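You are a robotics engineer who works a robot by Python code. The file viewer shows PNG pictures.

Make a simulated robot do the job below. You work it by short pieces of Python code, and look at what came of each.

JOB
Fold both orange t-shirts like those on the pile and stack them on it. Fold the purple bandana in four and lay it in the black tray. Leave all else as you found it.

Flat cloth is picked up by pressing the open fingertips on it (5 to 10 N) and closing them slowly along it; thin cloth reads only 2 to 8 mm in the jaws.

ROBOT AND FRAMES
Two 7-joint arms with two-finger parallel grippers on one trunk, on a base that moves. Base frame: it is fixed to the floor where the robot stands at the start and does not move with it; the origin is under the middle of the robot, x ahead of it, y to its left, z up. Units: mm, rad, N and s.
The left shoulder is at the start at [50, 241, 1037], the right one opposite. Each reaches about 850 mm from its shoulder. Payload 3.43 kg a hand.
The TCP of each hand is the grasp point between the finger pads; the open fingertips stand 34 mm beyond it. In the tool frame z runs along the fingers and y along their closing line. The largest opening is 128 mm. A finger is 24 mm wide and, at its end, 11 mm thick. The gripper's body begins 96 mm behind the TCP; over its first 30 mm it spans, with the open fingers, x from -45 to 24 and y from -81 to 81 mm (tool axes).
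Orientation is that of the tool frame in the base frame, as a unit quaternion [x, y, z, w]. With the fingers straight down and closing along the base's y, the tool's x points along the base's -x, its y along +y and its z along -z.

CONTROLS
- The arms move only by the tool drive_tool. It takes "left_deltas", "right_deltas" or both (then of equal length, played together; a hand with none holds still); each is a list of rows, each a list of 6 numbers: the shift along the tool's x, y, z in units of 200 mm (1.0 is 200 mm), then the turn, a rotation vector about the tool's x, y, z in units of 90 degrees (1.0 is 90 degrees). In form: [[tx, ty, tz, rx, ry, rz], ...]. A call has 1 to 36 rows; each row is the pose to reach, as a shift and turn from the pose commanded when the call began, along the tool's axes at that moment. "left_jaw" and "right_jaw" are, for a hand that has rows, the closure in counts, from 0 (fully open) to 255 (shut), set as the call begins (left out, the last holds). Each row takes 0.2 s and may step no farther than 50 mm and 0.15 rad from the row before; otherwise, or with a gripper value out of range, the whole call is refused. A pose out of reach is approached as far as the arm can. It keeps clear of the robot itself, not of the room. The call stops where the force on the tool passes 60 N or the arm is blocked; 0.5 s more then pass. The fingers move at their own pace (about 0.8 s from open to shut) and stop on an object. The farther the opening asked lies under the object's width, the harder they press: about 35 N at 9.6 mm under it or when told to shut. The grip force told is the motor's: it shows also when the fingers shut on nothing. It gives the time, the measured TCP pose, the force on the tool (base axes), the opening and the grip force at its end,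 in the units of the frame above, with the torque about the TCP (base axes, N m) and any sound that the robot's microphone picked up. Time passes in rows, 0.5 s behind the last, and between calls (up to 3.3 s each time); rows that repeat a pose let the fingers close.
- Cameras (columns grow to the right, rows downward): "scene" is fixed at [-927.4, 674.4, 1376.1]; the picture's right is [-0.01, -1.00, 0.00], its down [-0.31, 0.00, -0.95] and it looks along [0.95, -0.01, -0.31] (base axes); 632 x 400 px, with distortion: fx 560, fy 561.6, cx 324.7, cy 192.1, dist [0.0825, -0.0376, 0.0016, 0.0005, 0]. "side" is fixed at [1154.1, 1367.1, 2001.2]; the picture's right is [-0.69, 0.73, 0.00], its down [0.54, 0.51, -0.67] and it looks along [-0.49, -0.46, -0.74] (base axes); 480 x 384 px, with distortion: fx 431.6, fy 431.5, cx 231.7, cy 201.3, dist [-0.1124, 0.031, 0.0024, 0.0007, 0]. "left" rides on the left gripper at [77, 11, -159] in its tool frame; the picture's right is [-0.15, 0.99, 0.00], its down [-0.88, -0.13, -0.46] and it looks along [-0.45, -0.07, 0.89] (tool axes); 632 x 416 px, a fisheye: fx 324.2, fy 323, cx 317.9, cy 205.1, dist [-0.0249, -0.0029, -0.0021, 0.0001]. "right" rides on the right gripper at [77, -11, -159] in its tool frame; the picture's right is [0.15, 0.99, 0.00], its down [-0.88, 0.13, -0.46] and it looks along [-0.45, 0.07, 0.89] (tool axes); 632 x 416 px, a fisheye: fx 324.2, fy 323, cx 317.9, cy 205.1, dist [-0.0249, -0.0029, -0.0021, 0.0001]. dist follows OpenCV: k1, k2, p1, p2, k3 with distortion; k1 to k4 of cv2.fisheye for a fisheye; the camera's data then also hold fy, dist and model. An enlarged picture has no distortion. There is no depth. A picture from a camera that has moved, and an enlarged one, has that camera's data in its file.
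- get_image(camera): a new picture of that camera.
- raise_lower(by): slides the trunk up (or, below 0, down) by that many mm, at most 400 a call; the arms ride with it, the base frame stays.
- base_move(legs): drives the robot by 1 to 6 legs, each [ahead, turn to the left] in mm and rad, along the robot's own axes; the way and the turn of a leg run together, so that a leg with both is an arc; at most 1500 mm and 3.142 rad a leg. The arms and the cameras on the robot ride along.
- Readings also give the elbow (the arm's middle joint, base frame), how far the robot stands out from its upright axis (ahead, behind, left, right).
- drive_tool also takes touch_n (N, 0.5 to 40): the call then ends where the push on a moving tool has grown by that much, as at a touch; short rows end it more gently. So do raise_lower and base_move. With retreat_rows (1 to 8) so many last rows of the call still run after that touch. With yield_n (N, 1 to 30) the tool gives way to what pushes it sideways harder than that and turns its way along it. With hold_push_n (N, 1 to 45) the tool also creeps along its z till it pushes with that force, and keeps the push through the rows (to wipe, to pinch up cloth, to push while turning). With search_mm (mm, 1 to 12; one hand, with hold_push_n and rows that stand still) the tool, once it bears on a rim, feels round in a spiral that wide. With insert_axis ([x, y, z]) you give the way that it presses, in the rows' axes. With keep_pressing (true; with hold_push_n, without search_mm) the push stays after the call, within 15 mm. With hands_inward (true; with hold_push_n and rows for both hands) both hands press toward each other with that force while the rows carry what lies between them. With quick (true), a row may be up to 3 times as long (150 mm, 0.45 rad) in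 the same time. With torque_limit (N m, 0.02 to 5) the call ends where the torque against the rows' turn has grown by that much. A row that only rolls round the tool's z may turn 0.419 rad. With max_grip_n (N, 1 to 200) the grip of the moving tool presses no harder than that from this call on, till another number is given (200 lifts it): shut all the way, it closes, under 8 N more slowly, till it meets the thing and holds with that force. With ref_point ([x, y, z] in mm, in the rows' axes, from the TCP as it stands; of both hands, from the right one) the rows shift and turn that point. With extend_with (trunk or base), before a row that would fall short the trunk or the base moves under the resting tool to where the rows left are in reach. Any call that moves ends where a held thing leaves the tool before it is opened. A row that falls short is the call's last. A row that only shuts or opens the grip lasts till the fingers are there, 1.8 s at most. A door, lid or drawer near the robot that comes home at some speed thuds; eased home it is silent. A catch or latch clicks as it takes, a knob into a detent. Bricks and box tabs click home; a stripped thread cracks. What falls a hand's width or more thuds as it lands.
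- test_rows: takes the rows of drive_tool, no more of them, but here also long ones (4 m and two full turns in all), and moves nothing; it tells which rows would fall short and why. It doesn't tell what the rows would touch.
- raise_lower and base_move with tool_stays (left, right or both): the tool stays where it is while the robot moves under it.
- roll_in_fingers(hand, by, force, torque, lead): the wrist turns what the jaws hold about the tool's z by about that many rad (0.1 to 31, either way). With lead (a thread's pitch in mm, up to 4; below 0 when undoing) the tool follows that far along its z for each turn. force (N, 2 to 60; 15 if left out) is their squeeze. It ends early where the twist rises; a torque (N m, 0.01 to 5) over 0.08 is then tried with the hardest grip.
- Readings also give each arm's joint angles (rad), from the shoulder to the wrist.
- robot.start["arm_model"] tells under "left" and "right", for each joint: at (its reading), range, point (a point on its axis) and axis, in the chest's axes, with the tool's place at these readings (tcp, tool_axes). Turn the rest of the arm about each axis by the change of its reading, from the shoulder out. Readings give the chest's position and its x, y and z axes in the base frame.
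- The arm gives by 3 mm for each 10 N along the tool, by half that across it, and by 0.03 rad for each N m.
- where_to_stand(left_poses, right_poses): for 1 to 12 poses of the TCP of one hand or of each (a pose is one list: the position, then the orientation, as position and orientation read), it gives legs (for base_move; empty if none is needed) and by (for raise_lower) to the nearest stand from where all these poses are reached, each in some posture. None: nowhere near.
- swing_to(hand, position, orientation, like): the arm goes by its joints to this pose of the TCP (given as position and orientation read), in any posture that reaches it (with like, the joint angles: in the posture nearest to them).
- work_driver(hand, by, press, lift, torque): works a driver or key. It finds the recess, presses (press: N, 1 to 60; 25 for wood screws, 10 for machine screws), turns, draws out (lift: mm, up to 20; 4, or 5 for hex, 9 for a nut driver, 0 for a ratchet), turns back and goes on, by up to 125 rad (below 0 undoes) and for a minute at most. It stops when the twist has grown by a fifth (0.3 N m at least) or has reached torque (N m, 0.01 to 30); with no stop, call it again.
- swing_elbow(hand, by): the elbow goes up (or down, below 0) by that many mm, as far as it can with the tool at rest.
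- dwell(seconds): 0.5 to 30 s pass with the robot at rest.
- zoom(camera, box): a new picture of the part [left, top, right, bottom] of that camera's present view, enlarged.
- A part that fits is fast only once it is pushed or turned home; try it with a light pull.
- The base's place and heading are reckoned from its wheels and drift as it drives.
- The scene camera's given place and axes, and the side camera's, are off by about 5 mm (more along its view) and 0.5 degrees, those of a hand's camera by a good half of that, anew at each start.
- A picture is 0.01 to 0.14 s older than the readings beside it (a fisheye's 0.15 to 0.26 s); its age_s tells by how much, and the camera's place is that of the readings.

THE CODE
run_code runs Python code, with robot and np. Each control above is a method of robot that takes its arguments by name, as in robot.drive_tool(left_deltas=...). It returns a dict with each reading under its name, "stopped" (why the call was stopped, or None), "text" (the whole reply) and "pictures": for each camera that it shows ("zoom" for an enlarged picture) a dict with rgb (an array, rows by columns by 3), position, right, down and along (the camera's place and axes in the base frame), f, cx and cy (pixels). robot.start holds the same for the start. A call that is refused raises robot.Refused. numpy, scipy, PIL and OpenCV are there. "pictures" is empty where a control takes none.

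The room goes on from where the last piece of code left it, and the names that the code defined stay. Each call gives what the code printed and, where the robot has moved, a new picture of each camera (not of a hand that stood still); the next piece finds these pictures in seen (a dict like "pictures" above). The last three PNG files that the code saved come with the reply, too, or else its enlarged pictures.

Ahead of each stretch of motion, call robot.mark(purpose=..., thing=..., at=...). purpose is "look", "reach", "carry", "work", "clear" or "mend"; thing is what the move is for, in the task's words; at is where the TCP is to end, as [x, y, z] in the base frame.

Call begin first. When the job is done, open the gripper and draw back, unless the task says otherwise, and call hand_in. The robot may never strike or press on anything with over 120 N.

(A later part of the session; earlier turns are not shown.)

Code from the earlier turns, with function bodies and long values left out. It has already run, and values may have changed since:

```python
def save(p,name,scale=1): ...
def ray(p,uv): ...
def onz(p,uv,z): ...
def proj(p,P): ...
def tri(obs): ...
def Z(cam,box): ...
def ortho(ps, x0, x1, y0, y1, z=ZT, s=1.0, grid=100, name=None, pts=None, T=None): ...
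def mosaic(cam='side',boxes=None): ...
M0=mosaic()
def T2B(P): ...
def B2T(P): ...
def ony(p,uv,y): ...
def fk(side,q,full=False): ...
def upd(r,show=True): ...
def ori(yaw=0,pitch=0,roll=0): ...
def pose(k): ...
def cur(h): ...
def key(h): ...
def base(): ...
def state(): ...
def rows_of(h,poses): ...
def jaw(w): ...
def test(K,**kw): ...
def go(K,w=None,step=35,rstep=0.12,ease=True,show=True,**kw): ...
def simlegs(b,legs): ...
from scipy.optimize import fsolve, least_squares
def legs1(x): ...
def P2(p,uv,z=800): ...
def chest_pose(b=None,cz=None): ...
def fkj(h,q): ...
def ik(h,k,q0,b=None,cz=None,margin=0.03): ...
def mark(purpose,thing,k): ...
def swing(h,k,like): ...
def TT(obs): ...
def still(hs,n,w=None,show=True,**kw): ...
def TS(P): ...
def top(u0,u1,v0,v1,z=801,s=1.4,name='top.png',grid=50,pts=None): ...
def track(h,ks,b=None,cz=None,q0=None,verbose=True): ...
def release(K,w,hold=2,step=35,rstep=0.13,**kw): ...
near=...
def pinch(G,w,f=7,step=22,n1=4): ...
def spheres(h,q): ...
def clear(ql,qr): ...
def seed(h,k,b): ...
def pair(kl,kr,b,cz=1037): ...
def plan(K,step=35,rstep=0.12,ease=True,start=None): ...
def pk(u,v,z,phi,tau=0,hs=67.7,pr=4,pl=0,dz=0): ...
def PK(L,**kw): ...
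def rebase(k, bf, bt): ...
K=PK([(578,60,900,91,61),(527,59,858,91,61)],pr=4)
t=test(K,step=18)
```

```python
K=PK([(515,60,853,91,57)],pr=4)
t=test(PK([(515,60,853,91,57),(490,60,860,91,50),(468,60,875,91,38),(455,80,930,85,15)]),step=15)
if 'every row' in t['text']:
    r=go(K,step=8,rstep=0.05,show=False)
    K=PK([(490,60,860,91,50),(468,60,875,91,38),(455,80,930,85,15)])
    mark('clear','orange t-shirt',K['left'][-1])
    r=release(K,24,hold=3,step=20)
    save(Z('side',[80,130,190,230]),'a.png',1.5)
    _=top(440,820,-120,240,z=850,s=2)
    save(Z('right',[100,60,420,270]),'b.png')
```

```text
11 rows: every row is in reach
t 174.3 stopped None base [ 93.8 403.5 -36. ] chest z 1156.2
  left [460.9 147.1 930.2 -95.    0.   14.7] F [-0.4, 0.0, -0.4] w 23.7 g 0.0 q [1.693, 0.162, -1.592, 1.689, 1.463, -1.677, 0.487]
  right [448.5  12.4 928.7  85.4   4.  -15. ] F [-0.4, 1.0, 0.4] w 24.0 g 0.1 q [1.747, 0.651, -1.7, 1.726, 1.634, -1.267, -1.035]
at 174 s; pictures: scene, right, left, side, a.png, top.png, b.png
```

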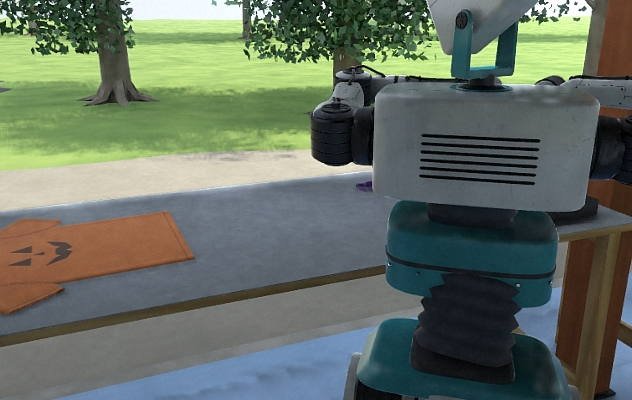

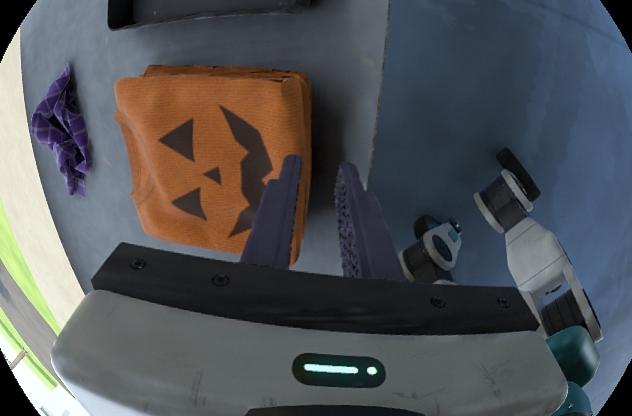

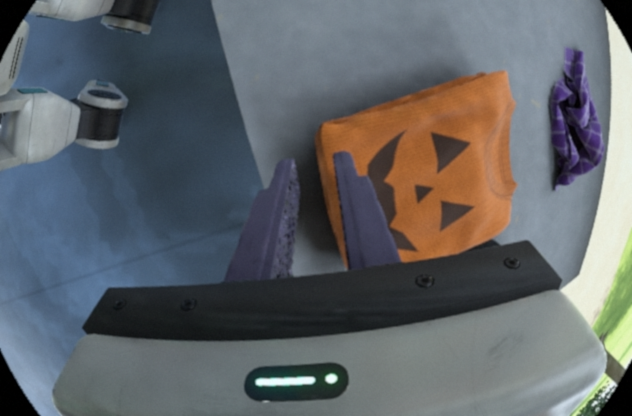

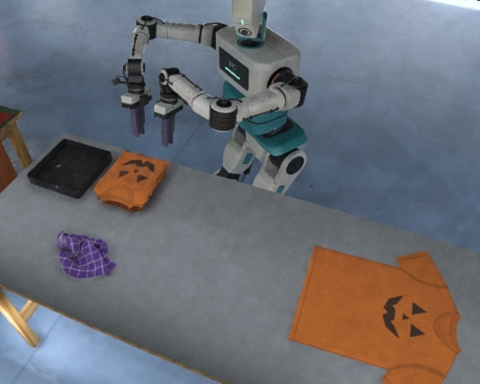

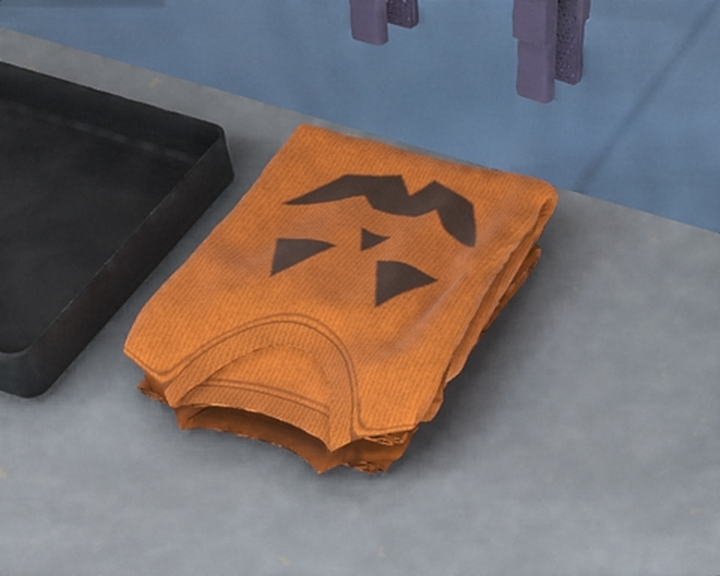

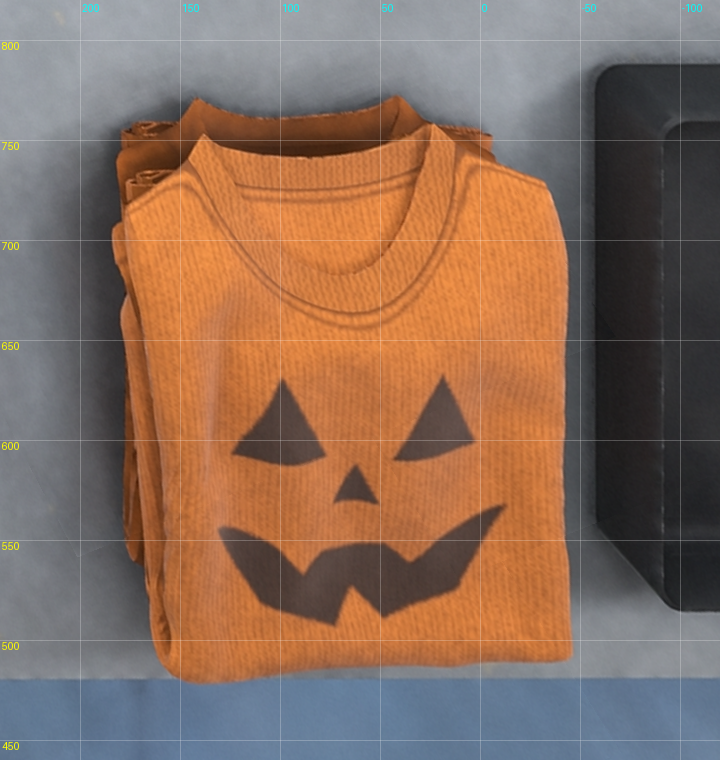

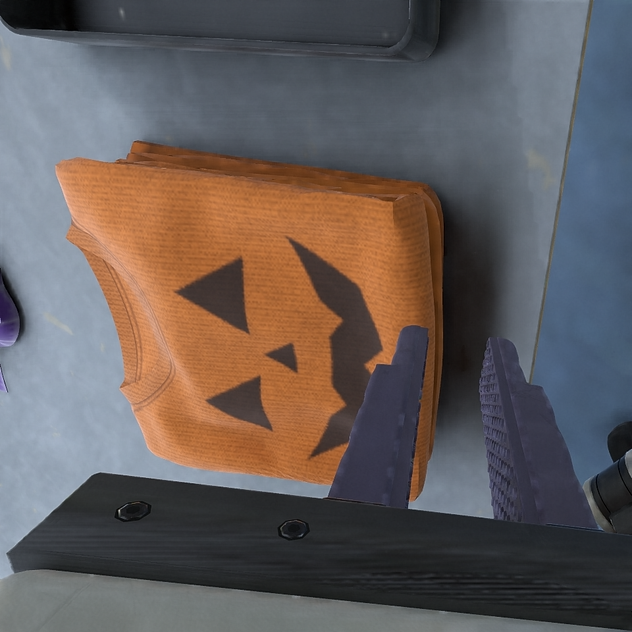

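```python
sa=Z('side',[80,130,190,230]);ra=Z('right',[100,60,420,270])
print(sa['rgb'].shape)
for n,a_,b_ in [('nose',(366,251),(265,355)),('eyeR top',(272,277),(175,292)),('eyeL top',(378,307),(207,402)),('mouth R',(283,206),(285,235)),('mouth L',(476,247),(309,459)),('collar R',(168,406),(66,237)),('collar L',(333,453),(121,386)),('fold R',(303,126),(420,196)),('shoulder R',(124,351),(57,164))]:
    print(n,TT([(sa,np.array(a_)/1.5),(ra,b_)]))
_=ortho(M0,450,1150,750,1350,z=802,s=1.4,grid=50,name='a.png',T=T2B)
_=ortho([Z('scene',[0,200,200,326])],450,1150,750,1350,z=806,s=1.0,grid=50,name='b.png',T=T2B)
```

```text
(384, 480, 3)
nose (array([597.9,  65.7, 849.6]), array([2.9, 2.9]))
eyeR top (array([650.9,  27.5, 858.1]), array([3.3, 3.3]))
eyeL top (array([646.4, 106.4, 856.7]), array([3.9, 3.9]))
mouth R (array([576.7, -12.9, 844.8]), array([3.9, 3.9]))
mouth L (array([570.1, 137.3, 856.2]), array([4.2, 4.2]))
collar R (array([758.5,  10.3, 831.8]), array([2.7, 2.7]))
collar L (array([751.8, 128.5, 830.3]), array([1.7, 1.7]))
fold R (array([496.5, -43.2, 844.2]), array([6.9, 6.9]))
shoulder R (array([734.7, -37.9, 841.2]), array([2.3, 2.3]))
at 174 s; pictures: a.png, b.png
```

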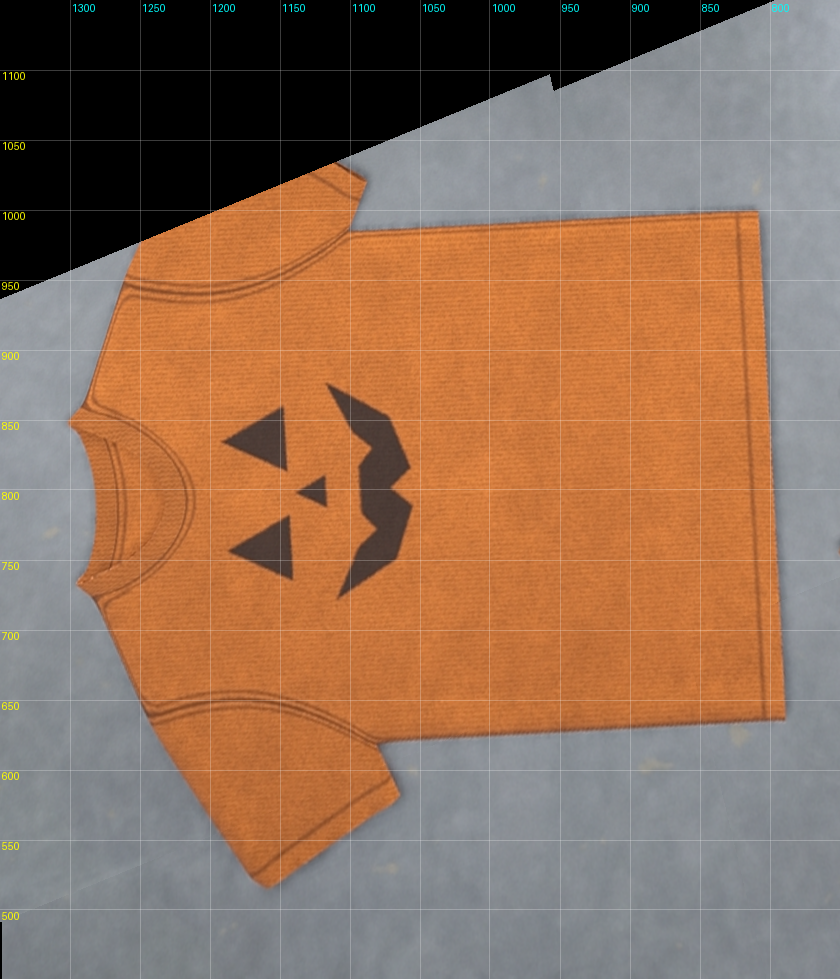

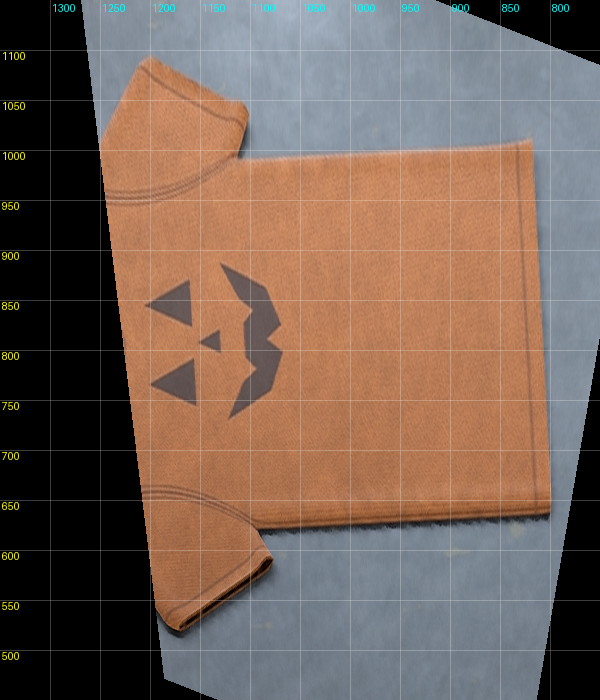

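```python
def sk(ul,zl,ur,zr,tau,vl=1160,vr=812,taur=None,yaw=0): return (ul,vl,zl,-90+yaw,0,tau),(ur,vr,zr,90+yaw,0,-(tau if taur is None else taur))
for cz in (1157,1225):
  for bu in (100,150):
    b=(bu,985,0)
    print(cz,bu,'pinch',pair(*sk(530,803,640,803,0),b,cz)[:3])
    print('  top',[(tau,pair(*sk(370,1335,370,1250,tau),b,cz)[:2]) for tau in (0,20,35,50,65,80)])
    print('  end',[(tau,pair(*sk(935,870,865,830,tau),b,cz)[:2]) for tau in (30,40,50)])
o=pair(*sk(370,1335,370,1250,50),(140,985,0),1225);print(o[3].round(2),fkj('left',o[3])[2][[3,5]].round(),o[4].round(2))
```

```text
1157 100 pinch (0.0, 0.0, array([249., 167.]))
  top [(0, (39.6, 0.0)), (20, (16.2, 0.0)), (35, (1.9, 0.0)), (50, (0.0, 0.0)), (65, (0.0, 16.9)), (80, (3.2, 56.2))]
  end [(30, (32.5, 0.0)), (40, (7.0, 0.0)), (50, (0.0, 0.0))]
1157 150 pinch (0.0, 0.0, array([249., 143.]))
  top [(0, (47.6, 0.0)), (20, (31.2, 0.0)), (35, (21.1, 0.0)), (50, (13.6, 0.0)), (65, (9.3, 9.8)), (80, (9.5, 47.7))]
  end [(30, (0.1, 0.0)), (40, (0.0, 0.0)), (50, (0.0, 0.0))]
1225 100 pinch (0.0, 0.0, array([249., 161.]))
  top [(0, (0.0, 0.0)), (20, (0.0, 0.0)), (35, (0.0, 0.0)), (50, (0.0, 23.8)), (65, (6.0, 61.5)), (80, (46.2, 95.1))]
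  end [(30, (40.8, 0.1)), (40, (17.7, 0.0)), (50, (0.1, 0.0))]
1225 150 pinch (0.0, 0.0, array([249., 145.]))
  top [(0, (6.9, 0.0)), (20, (0.0, 0.0)), (35, (0.0, 0.0)), (50, (0.0, 23.7)), (65, (0.0, 55.9)), (80, (38.1, 85.7))]
  end [(30, (3.3, 0.0)), (40, (0.0, 0.0)), (50, (0.0, 0.0))]
[ 2.91  0.84 -1.21  2.28  2.29 -1.86  0.03] [[ 95. 459. 217.]
 [ 23. 175. 284.]] [ 2.91  0.81 -1.26  2.45  2.36 -1.72  0.19]
at 174 s; pictures: none, as the robot has not moved
```

```python
b0=base()
x=fsolve(lambda x:simlegs(b0,legs1(x))[-1,:2]-[125,985],[1.6,500]);L=[[float(a),float(b)] for a,b in legs1(x)];print(L)
mark('reach','orange t-shirt',(530,1160,850,-87))
r=upd(robot.base_move(legs=L))
if not r['stopped']:
    r=upd(robot.raise_lower(by=65),False)
    K={'left':[(530,1160,850,-87)],'right':[(640,812,850,93)]}
    t=test(K)
    if 'every row' in t['text']:
        r=go(K,w={'left':36,'right':30})
        near('left',540,1150);near('right',650,820)
```

```text
[[0.0, 2.274471471469555], [507.66726067558477, 0.0], [115.28666299855223, -1.6469523285507461]]
t 186.4 stopped None base [107.1 989.3   1.4] chest z 1156.2
  left [ 553.3 1009.1  930.   -58.1   -0.1   14.8] F [0.4, -0.1, 0.2] w 23.7 g 0.0 q [1.691, 0.162, -1.59, 1.693, 1.461, -1.677, 0.48]
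  right [625.4 894.1 928.8 122.3   4.1 -15.1] F [-0.9, -1.4, 1.7] w 24.0 g 0.1 q [1.745, 0.653, -1.698, 1.73, 1.63, -1.267, -1.023]
8 rows: every row is in reach
t 189.8 stopped None base [107.1 989.3   1.4] chest z 1219.5
  left [ 529.2 1160.9  850.1  -87.1    0.2   -0. ] F [0.1, 0.8, 0.5] w 35.7 g 0.1 q [1.442, 0.691, -1.73, 1.848, 1.407, -1.365, -0.365]
  right [639.1 811.3 850.3  93.1  -0.2  -0.1] F [-0.8, 1.6, 0.9] w 30.0 g 0.0 q [1.541, 0.567, -1.847, 1.403, 1.592, -1.281, -0.764]
at 190 s; pictures: scene, right, left, side, left_o.png, right_o.png
```

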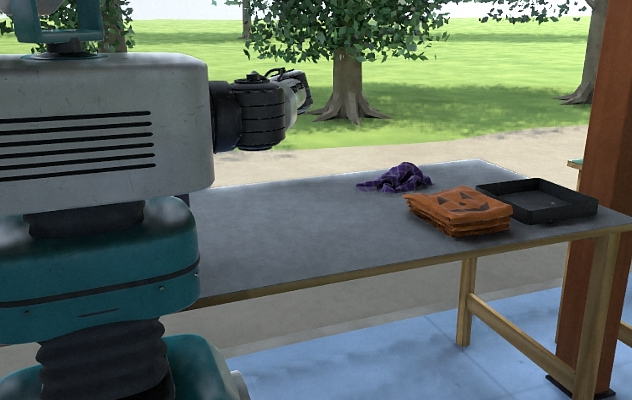

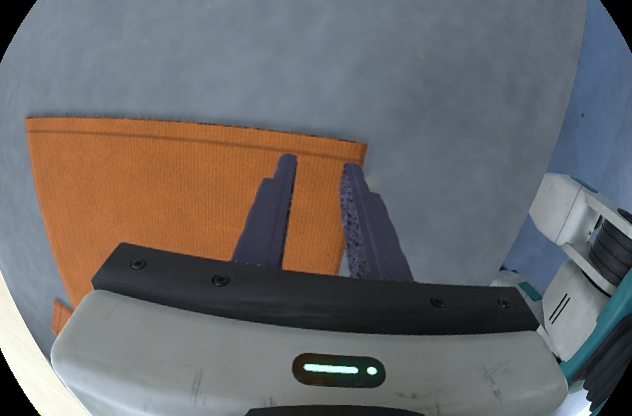

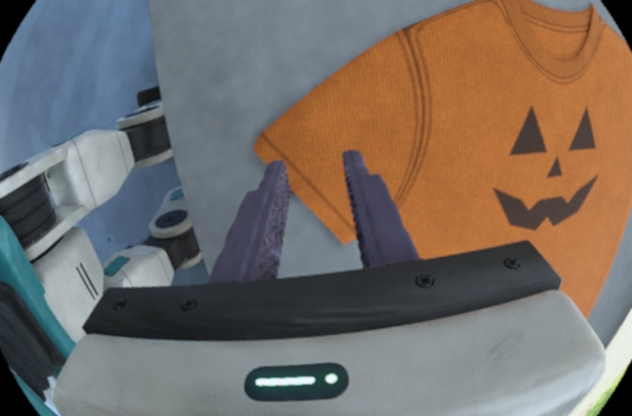

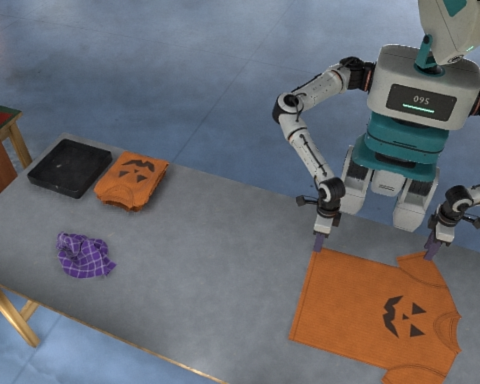

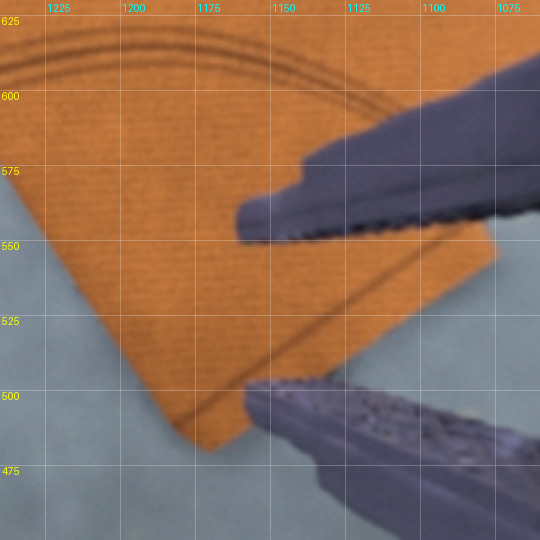

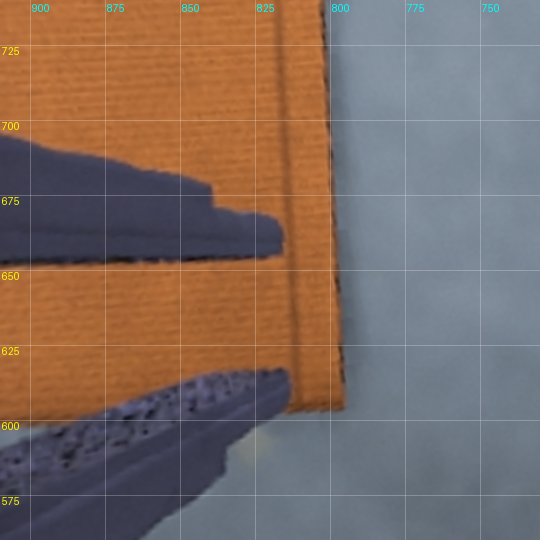

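```python
OFF=np.array([34.,-8,0])
print('edge',P2(seen['left'],[(151,20),(165,110),(190,220)],800).round(),P2(seen['right'],[(583,40),(548,165),(510,245)],800).round())
mark('reach','orange t-shirt',(511,1168,805,-87))
r=pinch({'left':(511,1168,805,-87),'right':(622,812,805,93)},None)
save(Z('left',[240,110,400,230]),'a.png');save(Z('right',[240,110,400,230]),'b.png');_=top(380,1080,700,1370,z=802)
```

```text
edge [[ 410. 1291.  800.]
 [ 410. 1213.  800.]
 [ 407. 1111.  800.]] [[418. 634. 800.]
 [419. 769. 800.]
 [422. 863. 800.]]
pressed [(np.float64(802.6), 7.1), (np.float64(802.8), 6.8)]
t 194.3 stopped None base [107.1 989.3   1.4] chest z 1220.6
  left [ 512.  1167.2  802.7  -86.9   -0.1   -0.1] F [-1.4, 1.2, 8.0] w 3.0 g 35.1 q [1.347, 0.703, -1.777, 1.854, 1.299, -1.29, -0.333]
  right [622.7 813.  803.   92.9   0.2  -0.1] F [-0.8, 0.1, 5.5] w 3.9 g 35.0 q [1.463, 0.569, -1.885, 1.419, 1.534, -1.187, -0.724]
at 194 s; pictures: scene, right, left, side, a.png, b.png, top.png
```

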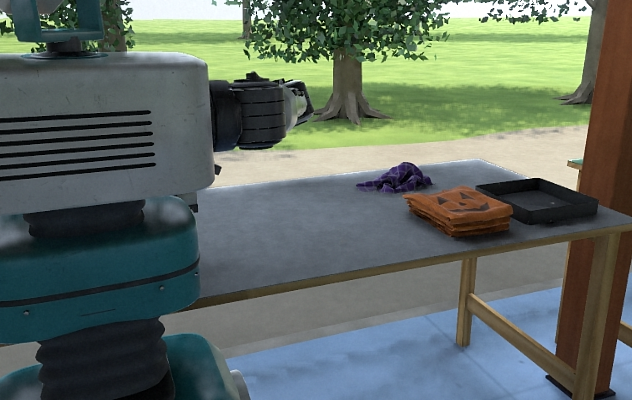

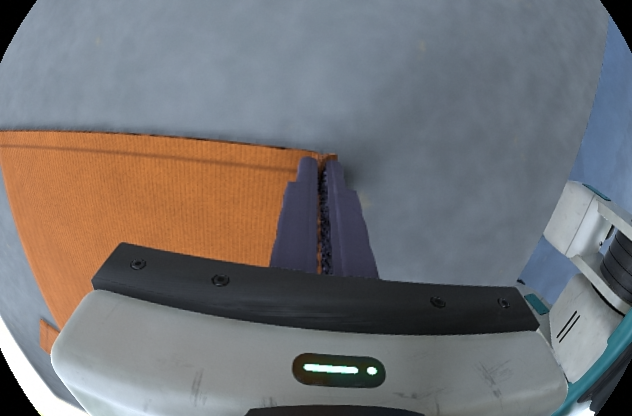

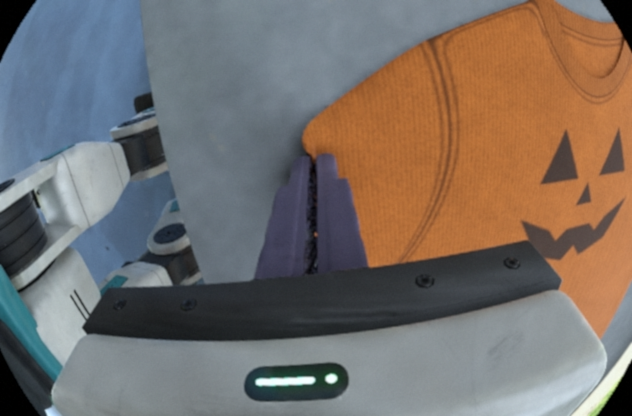

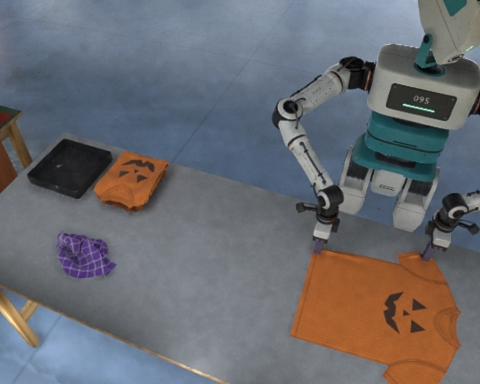

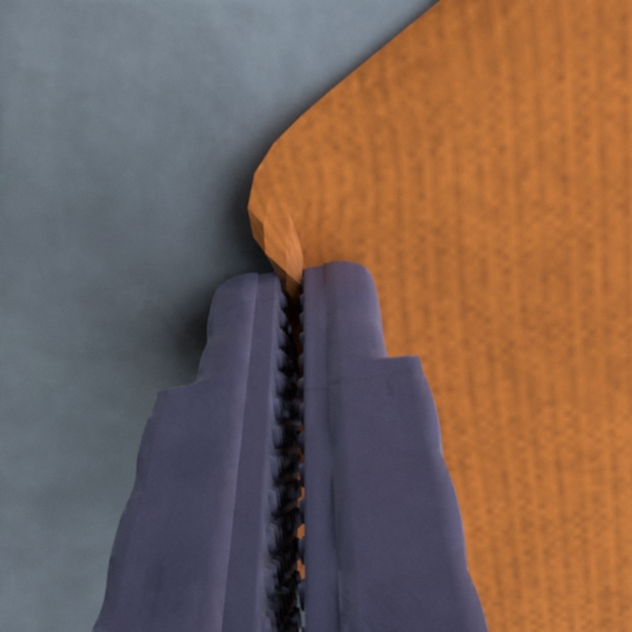

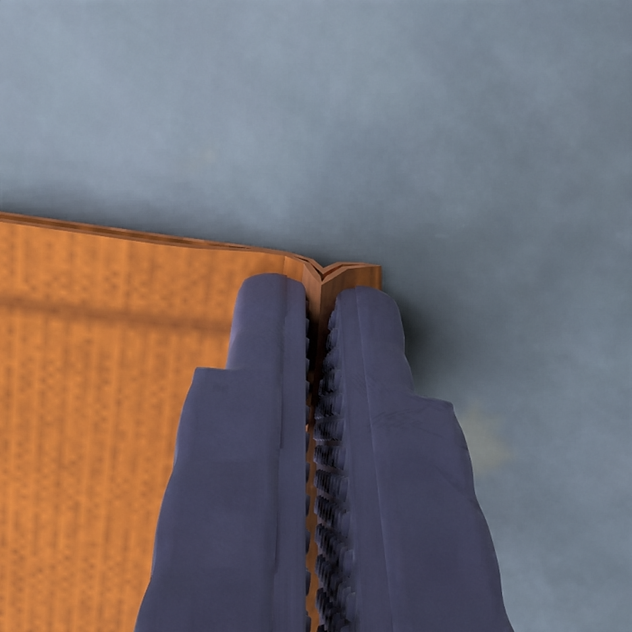

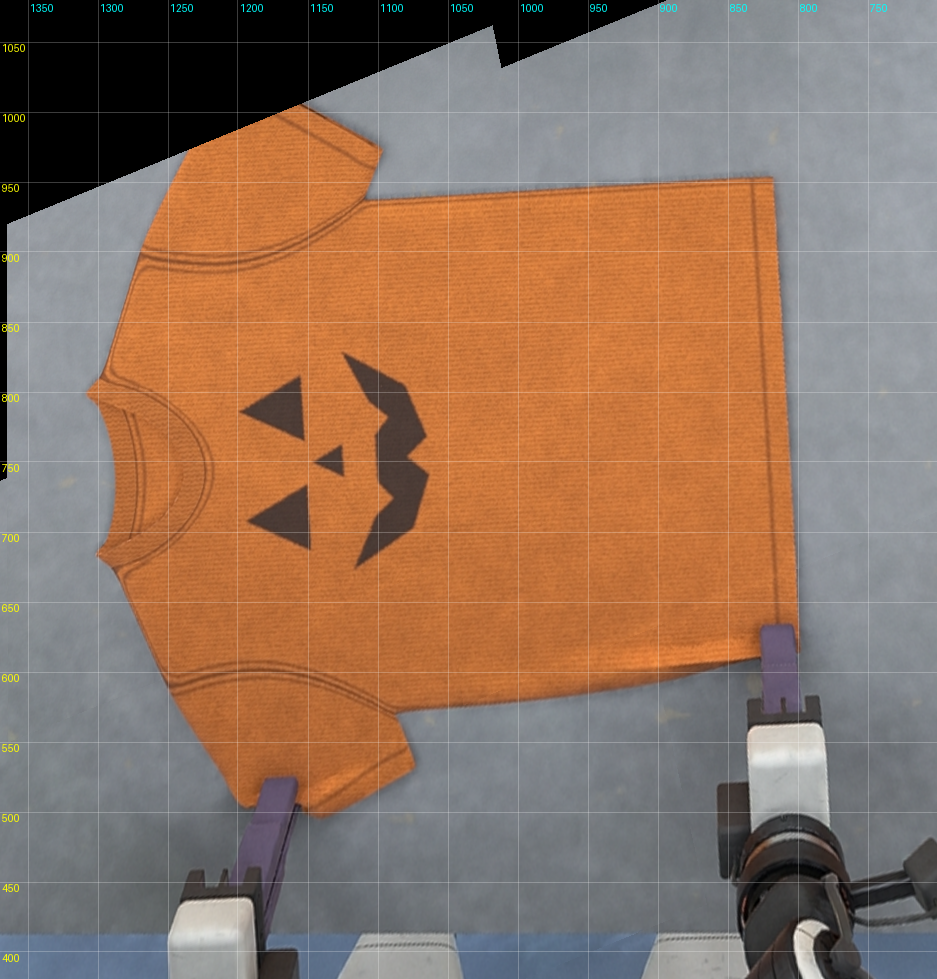

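```python
def SK(L,**kw):
    a=[sk(*k,**kw) for k in L];return {'left':[x[0] for x in a],'right':[x[1] for x in a]}
up=[(512,865,592,828,5),(500,1000,535,918,12),(465,1150,490,1063,20),(412,1270,430,1182,25),(358,1335,362,1245,27)]
down=[(360,1240,360,1150,27),(480,1165,465,1077,27),(640,1070,600,990,30),(790,975,735,905,38),(900,890,825,842,45)]
t=test(SK(up+down,vl=1163,vr=805),step=30)
mark('work','orange t-shirt',(900,1163,890,-90,0,45))
if 'every row' in t['text']:
    r=go(SK(up,vl=1163,vr=805),step=28)
    save(Z('side',[290,70,480,290]),'a.png',1.8)
```

```text
46 rows: right hand would fall short: row 17, 18, 19, 20, 21, 22, 23, 24, 25 (row 17: the arm would meet the robot's body; short by 33.0 mm and 0.0 rad; another posture of the arm reaches the last pose; with extend_with the robot looks for a place from which the rows are in reach)
at 194 s; pictures: scene, side
```

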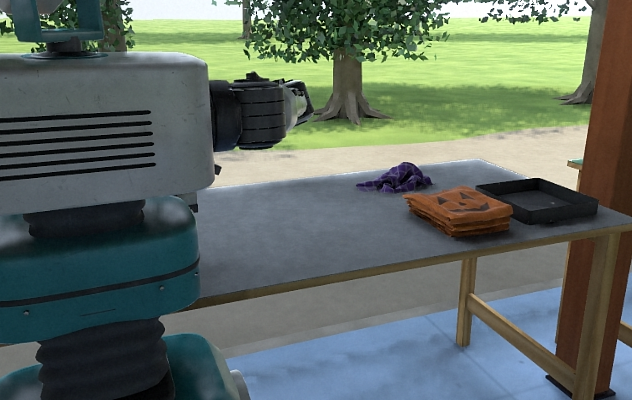

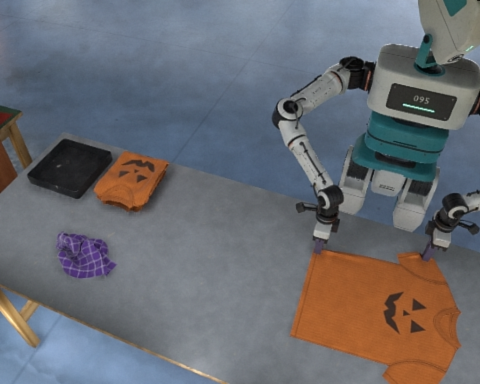

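```python
def sk(ul,zl,ur,zr,tau,taur=None,vl=1160,vr=812,yaw=0): return (ul,vl,zl,-90+yaw,0,tau),(ur,vr,zr,90+yaw,0,-(tau if taur is None else taur))
for du,tr in [(10,5),(20,0),(30,0)]:
    up=[(512,865,592,828,5,0),(500,1000,535,918,12,0),(470,1150,495,1063,18,tr),(420+du/2,1270,438+du/2,1182,22,tr),(358+du,1338,365+du,1248,22,tr)]
    down=[(360+du,1240,365+du,1150,12,0),(480,1165,465,1077,15,5),(640,1070,600,990,25,20),(790,975,735,905,38,30),(900,890,825,842,45,35)]
    t=test(SK(up+down,vl=1163,vr=805),step=30)
    if 'every row' in t['text']: break
if 'every row' in t['text']:
    r=go(SK(up,vl=1163,vr=805),step=28)
    save(Z('side',[290,70,480,290]),'a.png',1.8)
```

```text
46 rows: every row is in reach
t 199.5 stopped None base [107.1 989.3   1.4] chest z 1221.4
  left [ 366.5 1162.6 1334.9  -90.    -0.1   22. ] F [0.7, 0.7, -1.0] w 2.7 g 34.5 q [2.651, 0.719, -1.342, 1.895, 2.351, -1.976, -0.182]
  right [ 376.2  805.6 1246.3   89.8   -0.1   -4.7] F [-0.3, 0.3, 0.3] w 3.9 g 34.9 q [2.405, 0.841, -1.391, 2.03, 2.403, -1.948, -0.14]
at 201 s; pictures: scene, right, left, side, a.png
```

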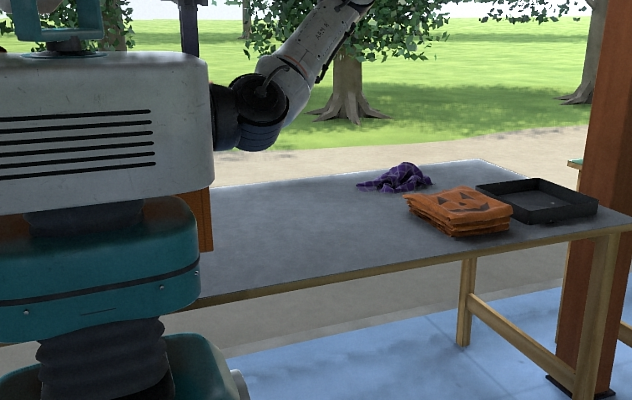

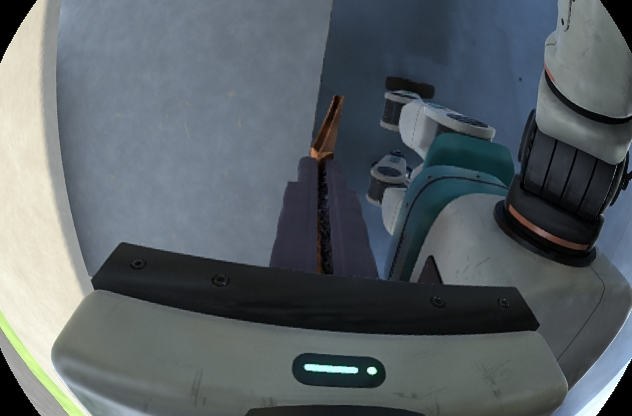

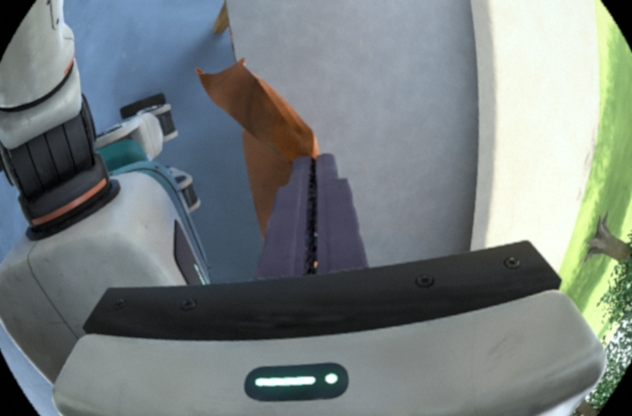

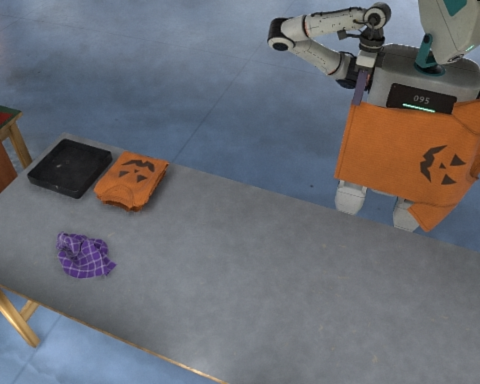

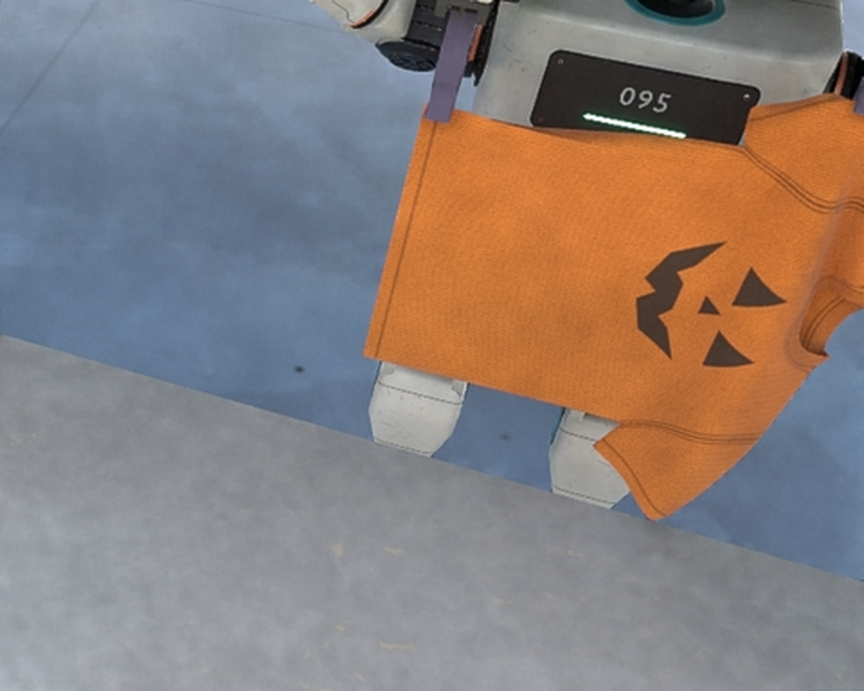

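```python
a=Z('side',[400,195,460,243]);b=Z('left',[180,100,340,280]);c=Z('right',[260,80,400,280])
for z in (770,790,800,815,830): print(z,P2(a,(228,285),z).round()-OFF)
print(proj(b,T2B([[410,v,800] for v in (1100,1150,1200)])).round(),proj(b,T2B([[u,1160,815] for u in (370,400,430)])).round())
```

```text
770 [ 355. 1179.  770.]
790 [ 374. 1174.  790.]
800 [ 384. 1171.  800.]
815 [ 398. 1167.  815.]
830 [ 412. 1164.  830.]
[[305. 117.]
 [286.  42.]
 [267. -37.]] [[225.  42.]
 [271.  32.]
 [316.  23.]]
at 202 s; pictures: 349_zoom.png, 350_zoom.png, 351_zoom.png
```

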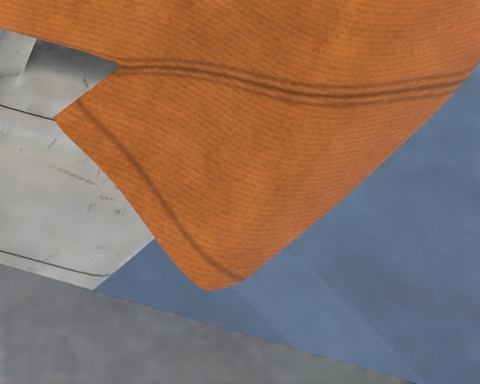

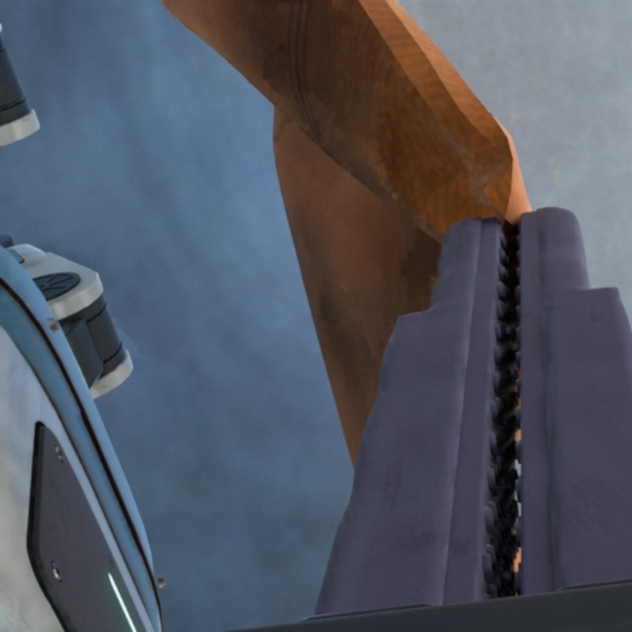

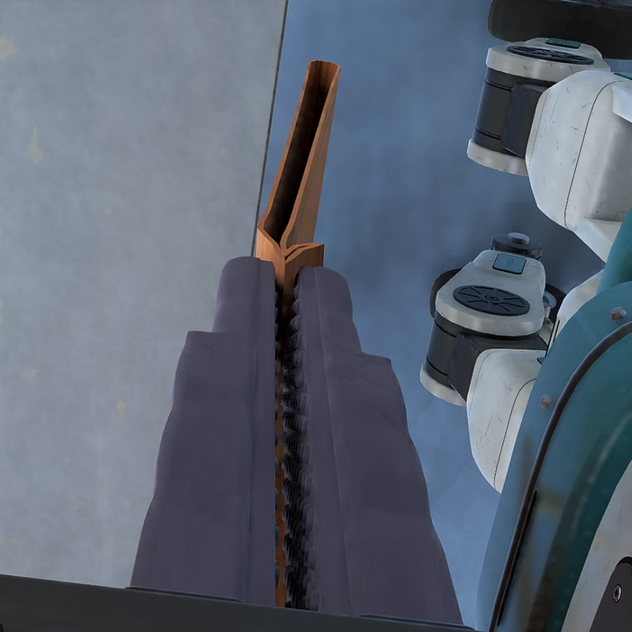

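```python
down=[(368,1200,374,1110,6,-6),(395,1050,397,962,-10,-16),(450,990,432,903,-8,-14),(560,925,490,868,0,-6),(720,900,635,860,20,8),(890,880,803,842,45,28)]
K=SK(down,vl=1163,vr=805)
t=test(K,step=28)
if 'every row' in t['text']:
    r=go(K,step=28)
    _=top(360,1060,700,1370,z=802);save(Z('side',[290,200,480,384]),'a.png',1.8)
```

```text
31 rows: every row is in reach
t 208.8 stopped None base [107.1 989.3   1.4] chest z 1221.6
  left [ 890.1 1162.2  881.1  -90.3    0.    45. ] F [0.5, 0.8, -0.3] w 2.7 g 34.5 q [1.445, 0.236, -1.932, 0.827, 1.052, -0.614, -0.562]
  right [803.2 806.5 842.9  90.2   0.2 -28.1] F [-2.8, -1.4, -0.1] w 3.6 g 35.8 q [1.466, 0.454, -1.88, 1.127, 1.234, -0.862, -0.661]
at 209 s; pictures: scene, right, left, side, top.png, a.png
```

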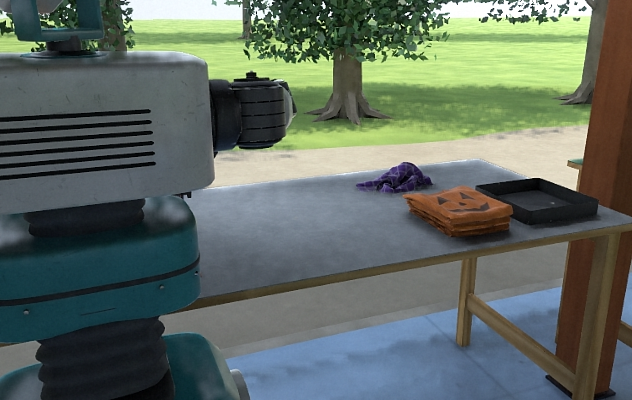

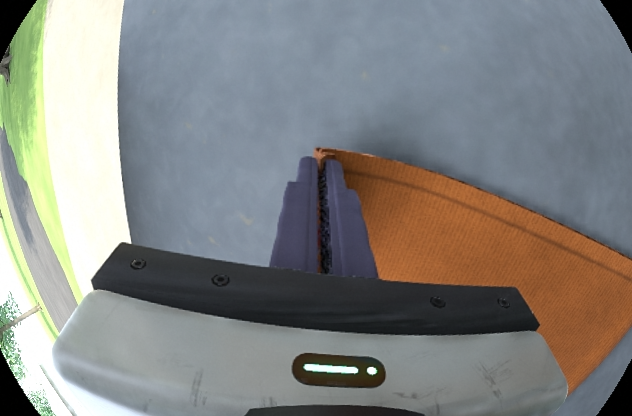

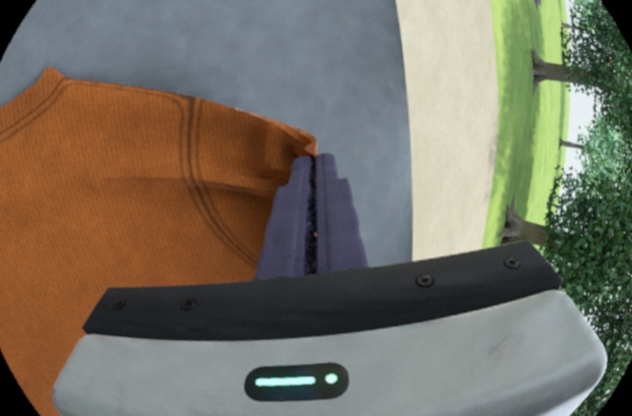

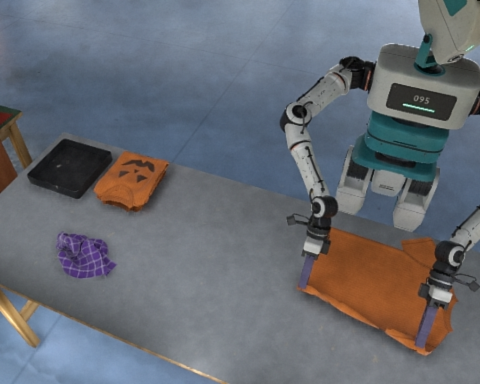

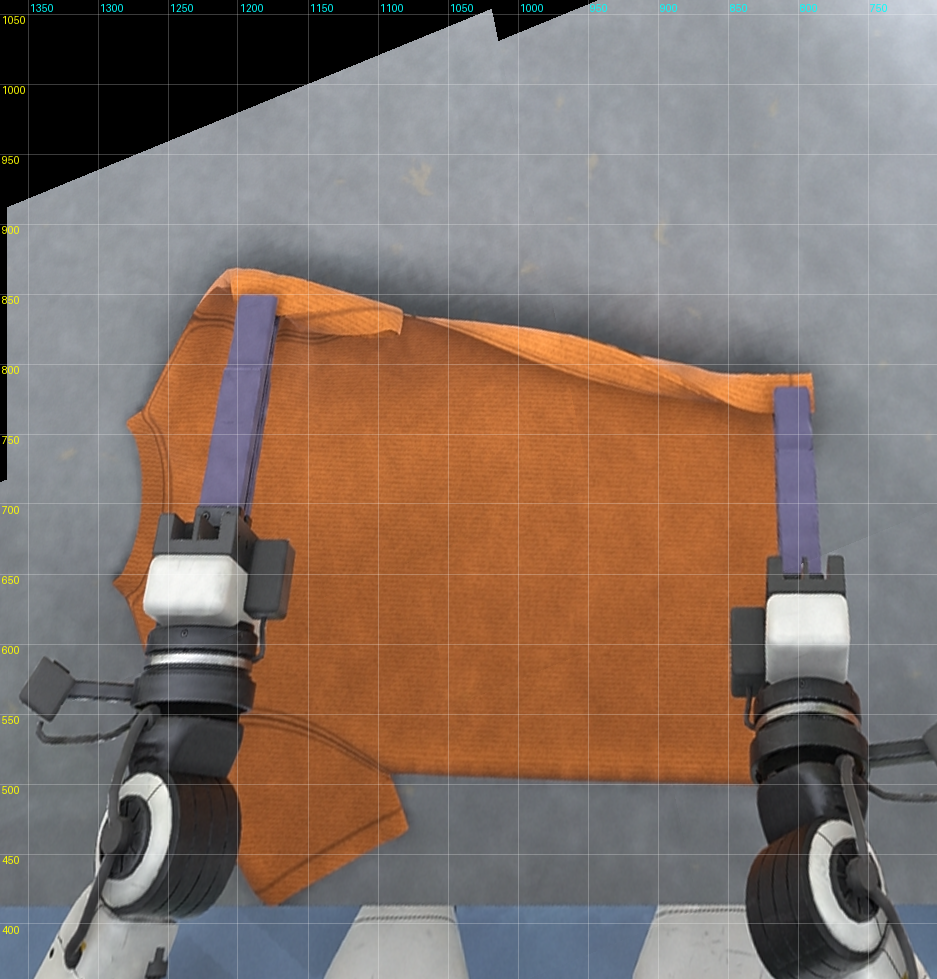

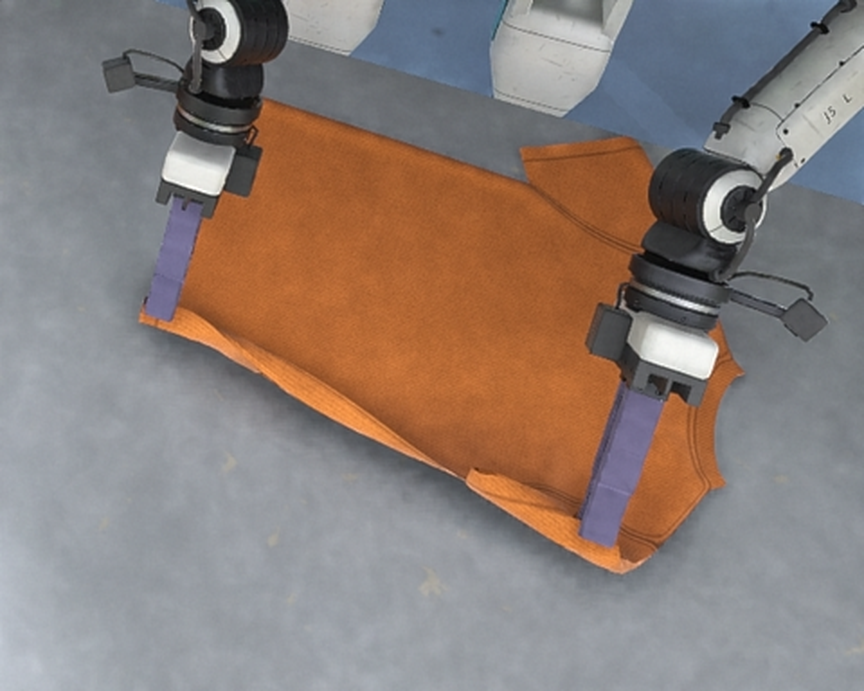

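```python
K={'left':[(830,1166,885,-92,0,46),(750,1170,878,-92,0,48),(690,1172,853,-92,0,51),(658,1173,824,-92,0,52)],
   'right':[(785,807,843,88,0,-34),(760,808,838,88,0,-42),(738,809,829,88,0,-49),(726,809,820,88,0,-52)]}
t=test(K,step=22)
mark('work','orange t-shirt',K['left'][-1])
if 'every row' in t['text']:
    r=go(K,step=22)
    _=top(360,1060,700,1370,z=808)
    near('left',720,1200,z=810,R=130,s=2);near('right',720,830,z=810,R=130,s=2)
```

```text
14 rows: every row is in reach
t 212.6 stopped None base [107.1 989.3   1.4] chest z 1221.6
  left [ 658.6 1172.   824.   -91.9   -0.    51.8] F [1.8, 1.3, 0.8] w 2.7 g 34.8 q [1.297, 0.71, -2.049, 1.929, 0.054, -1.094, 0.298]
  right [726.3 808.3 819.6  87.8  -0.  -51.7] F [-1.1, -1.6, 2.2] w 3.6 g 34.9 q [1.283, 0.66, -1.969, 1.714, 0.161, -1.028, 0.262]
at 216 s; pictures: scene, right, left, side, top.png, left_o.png, right_o.png
```

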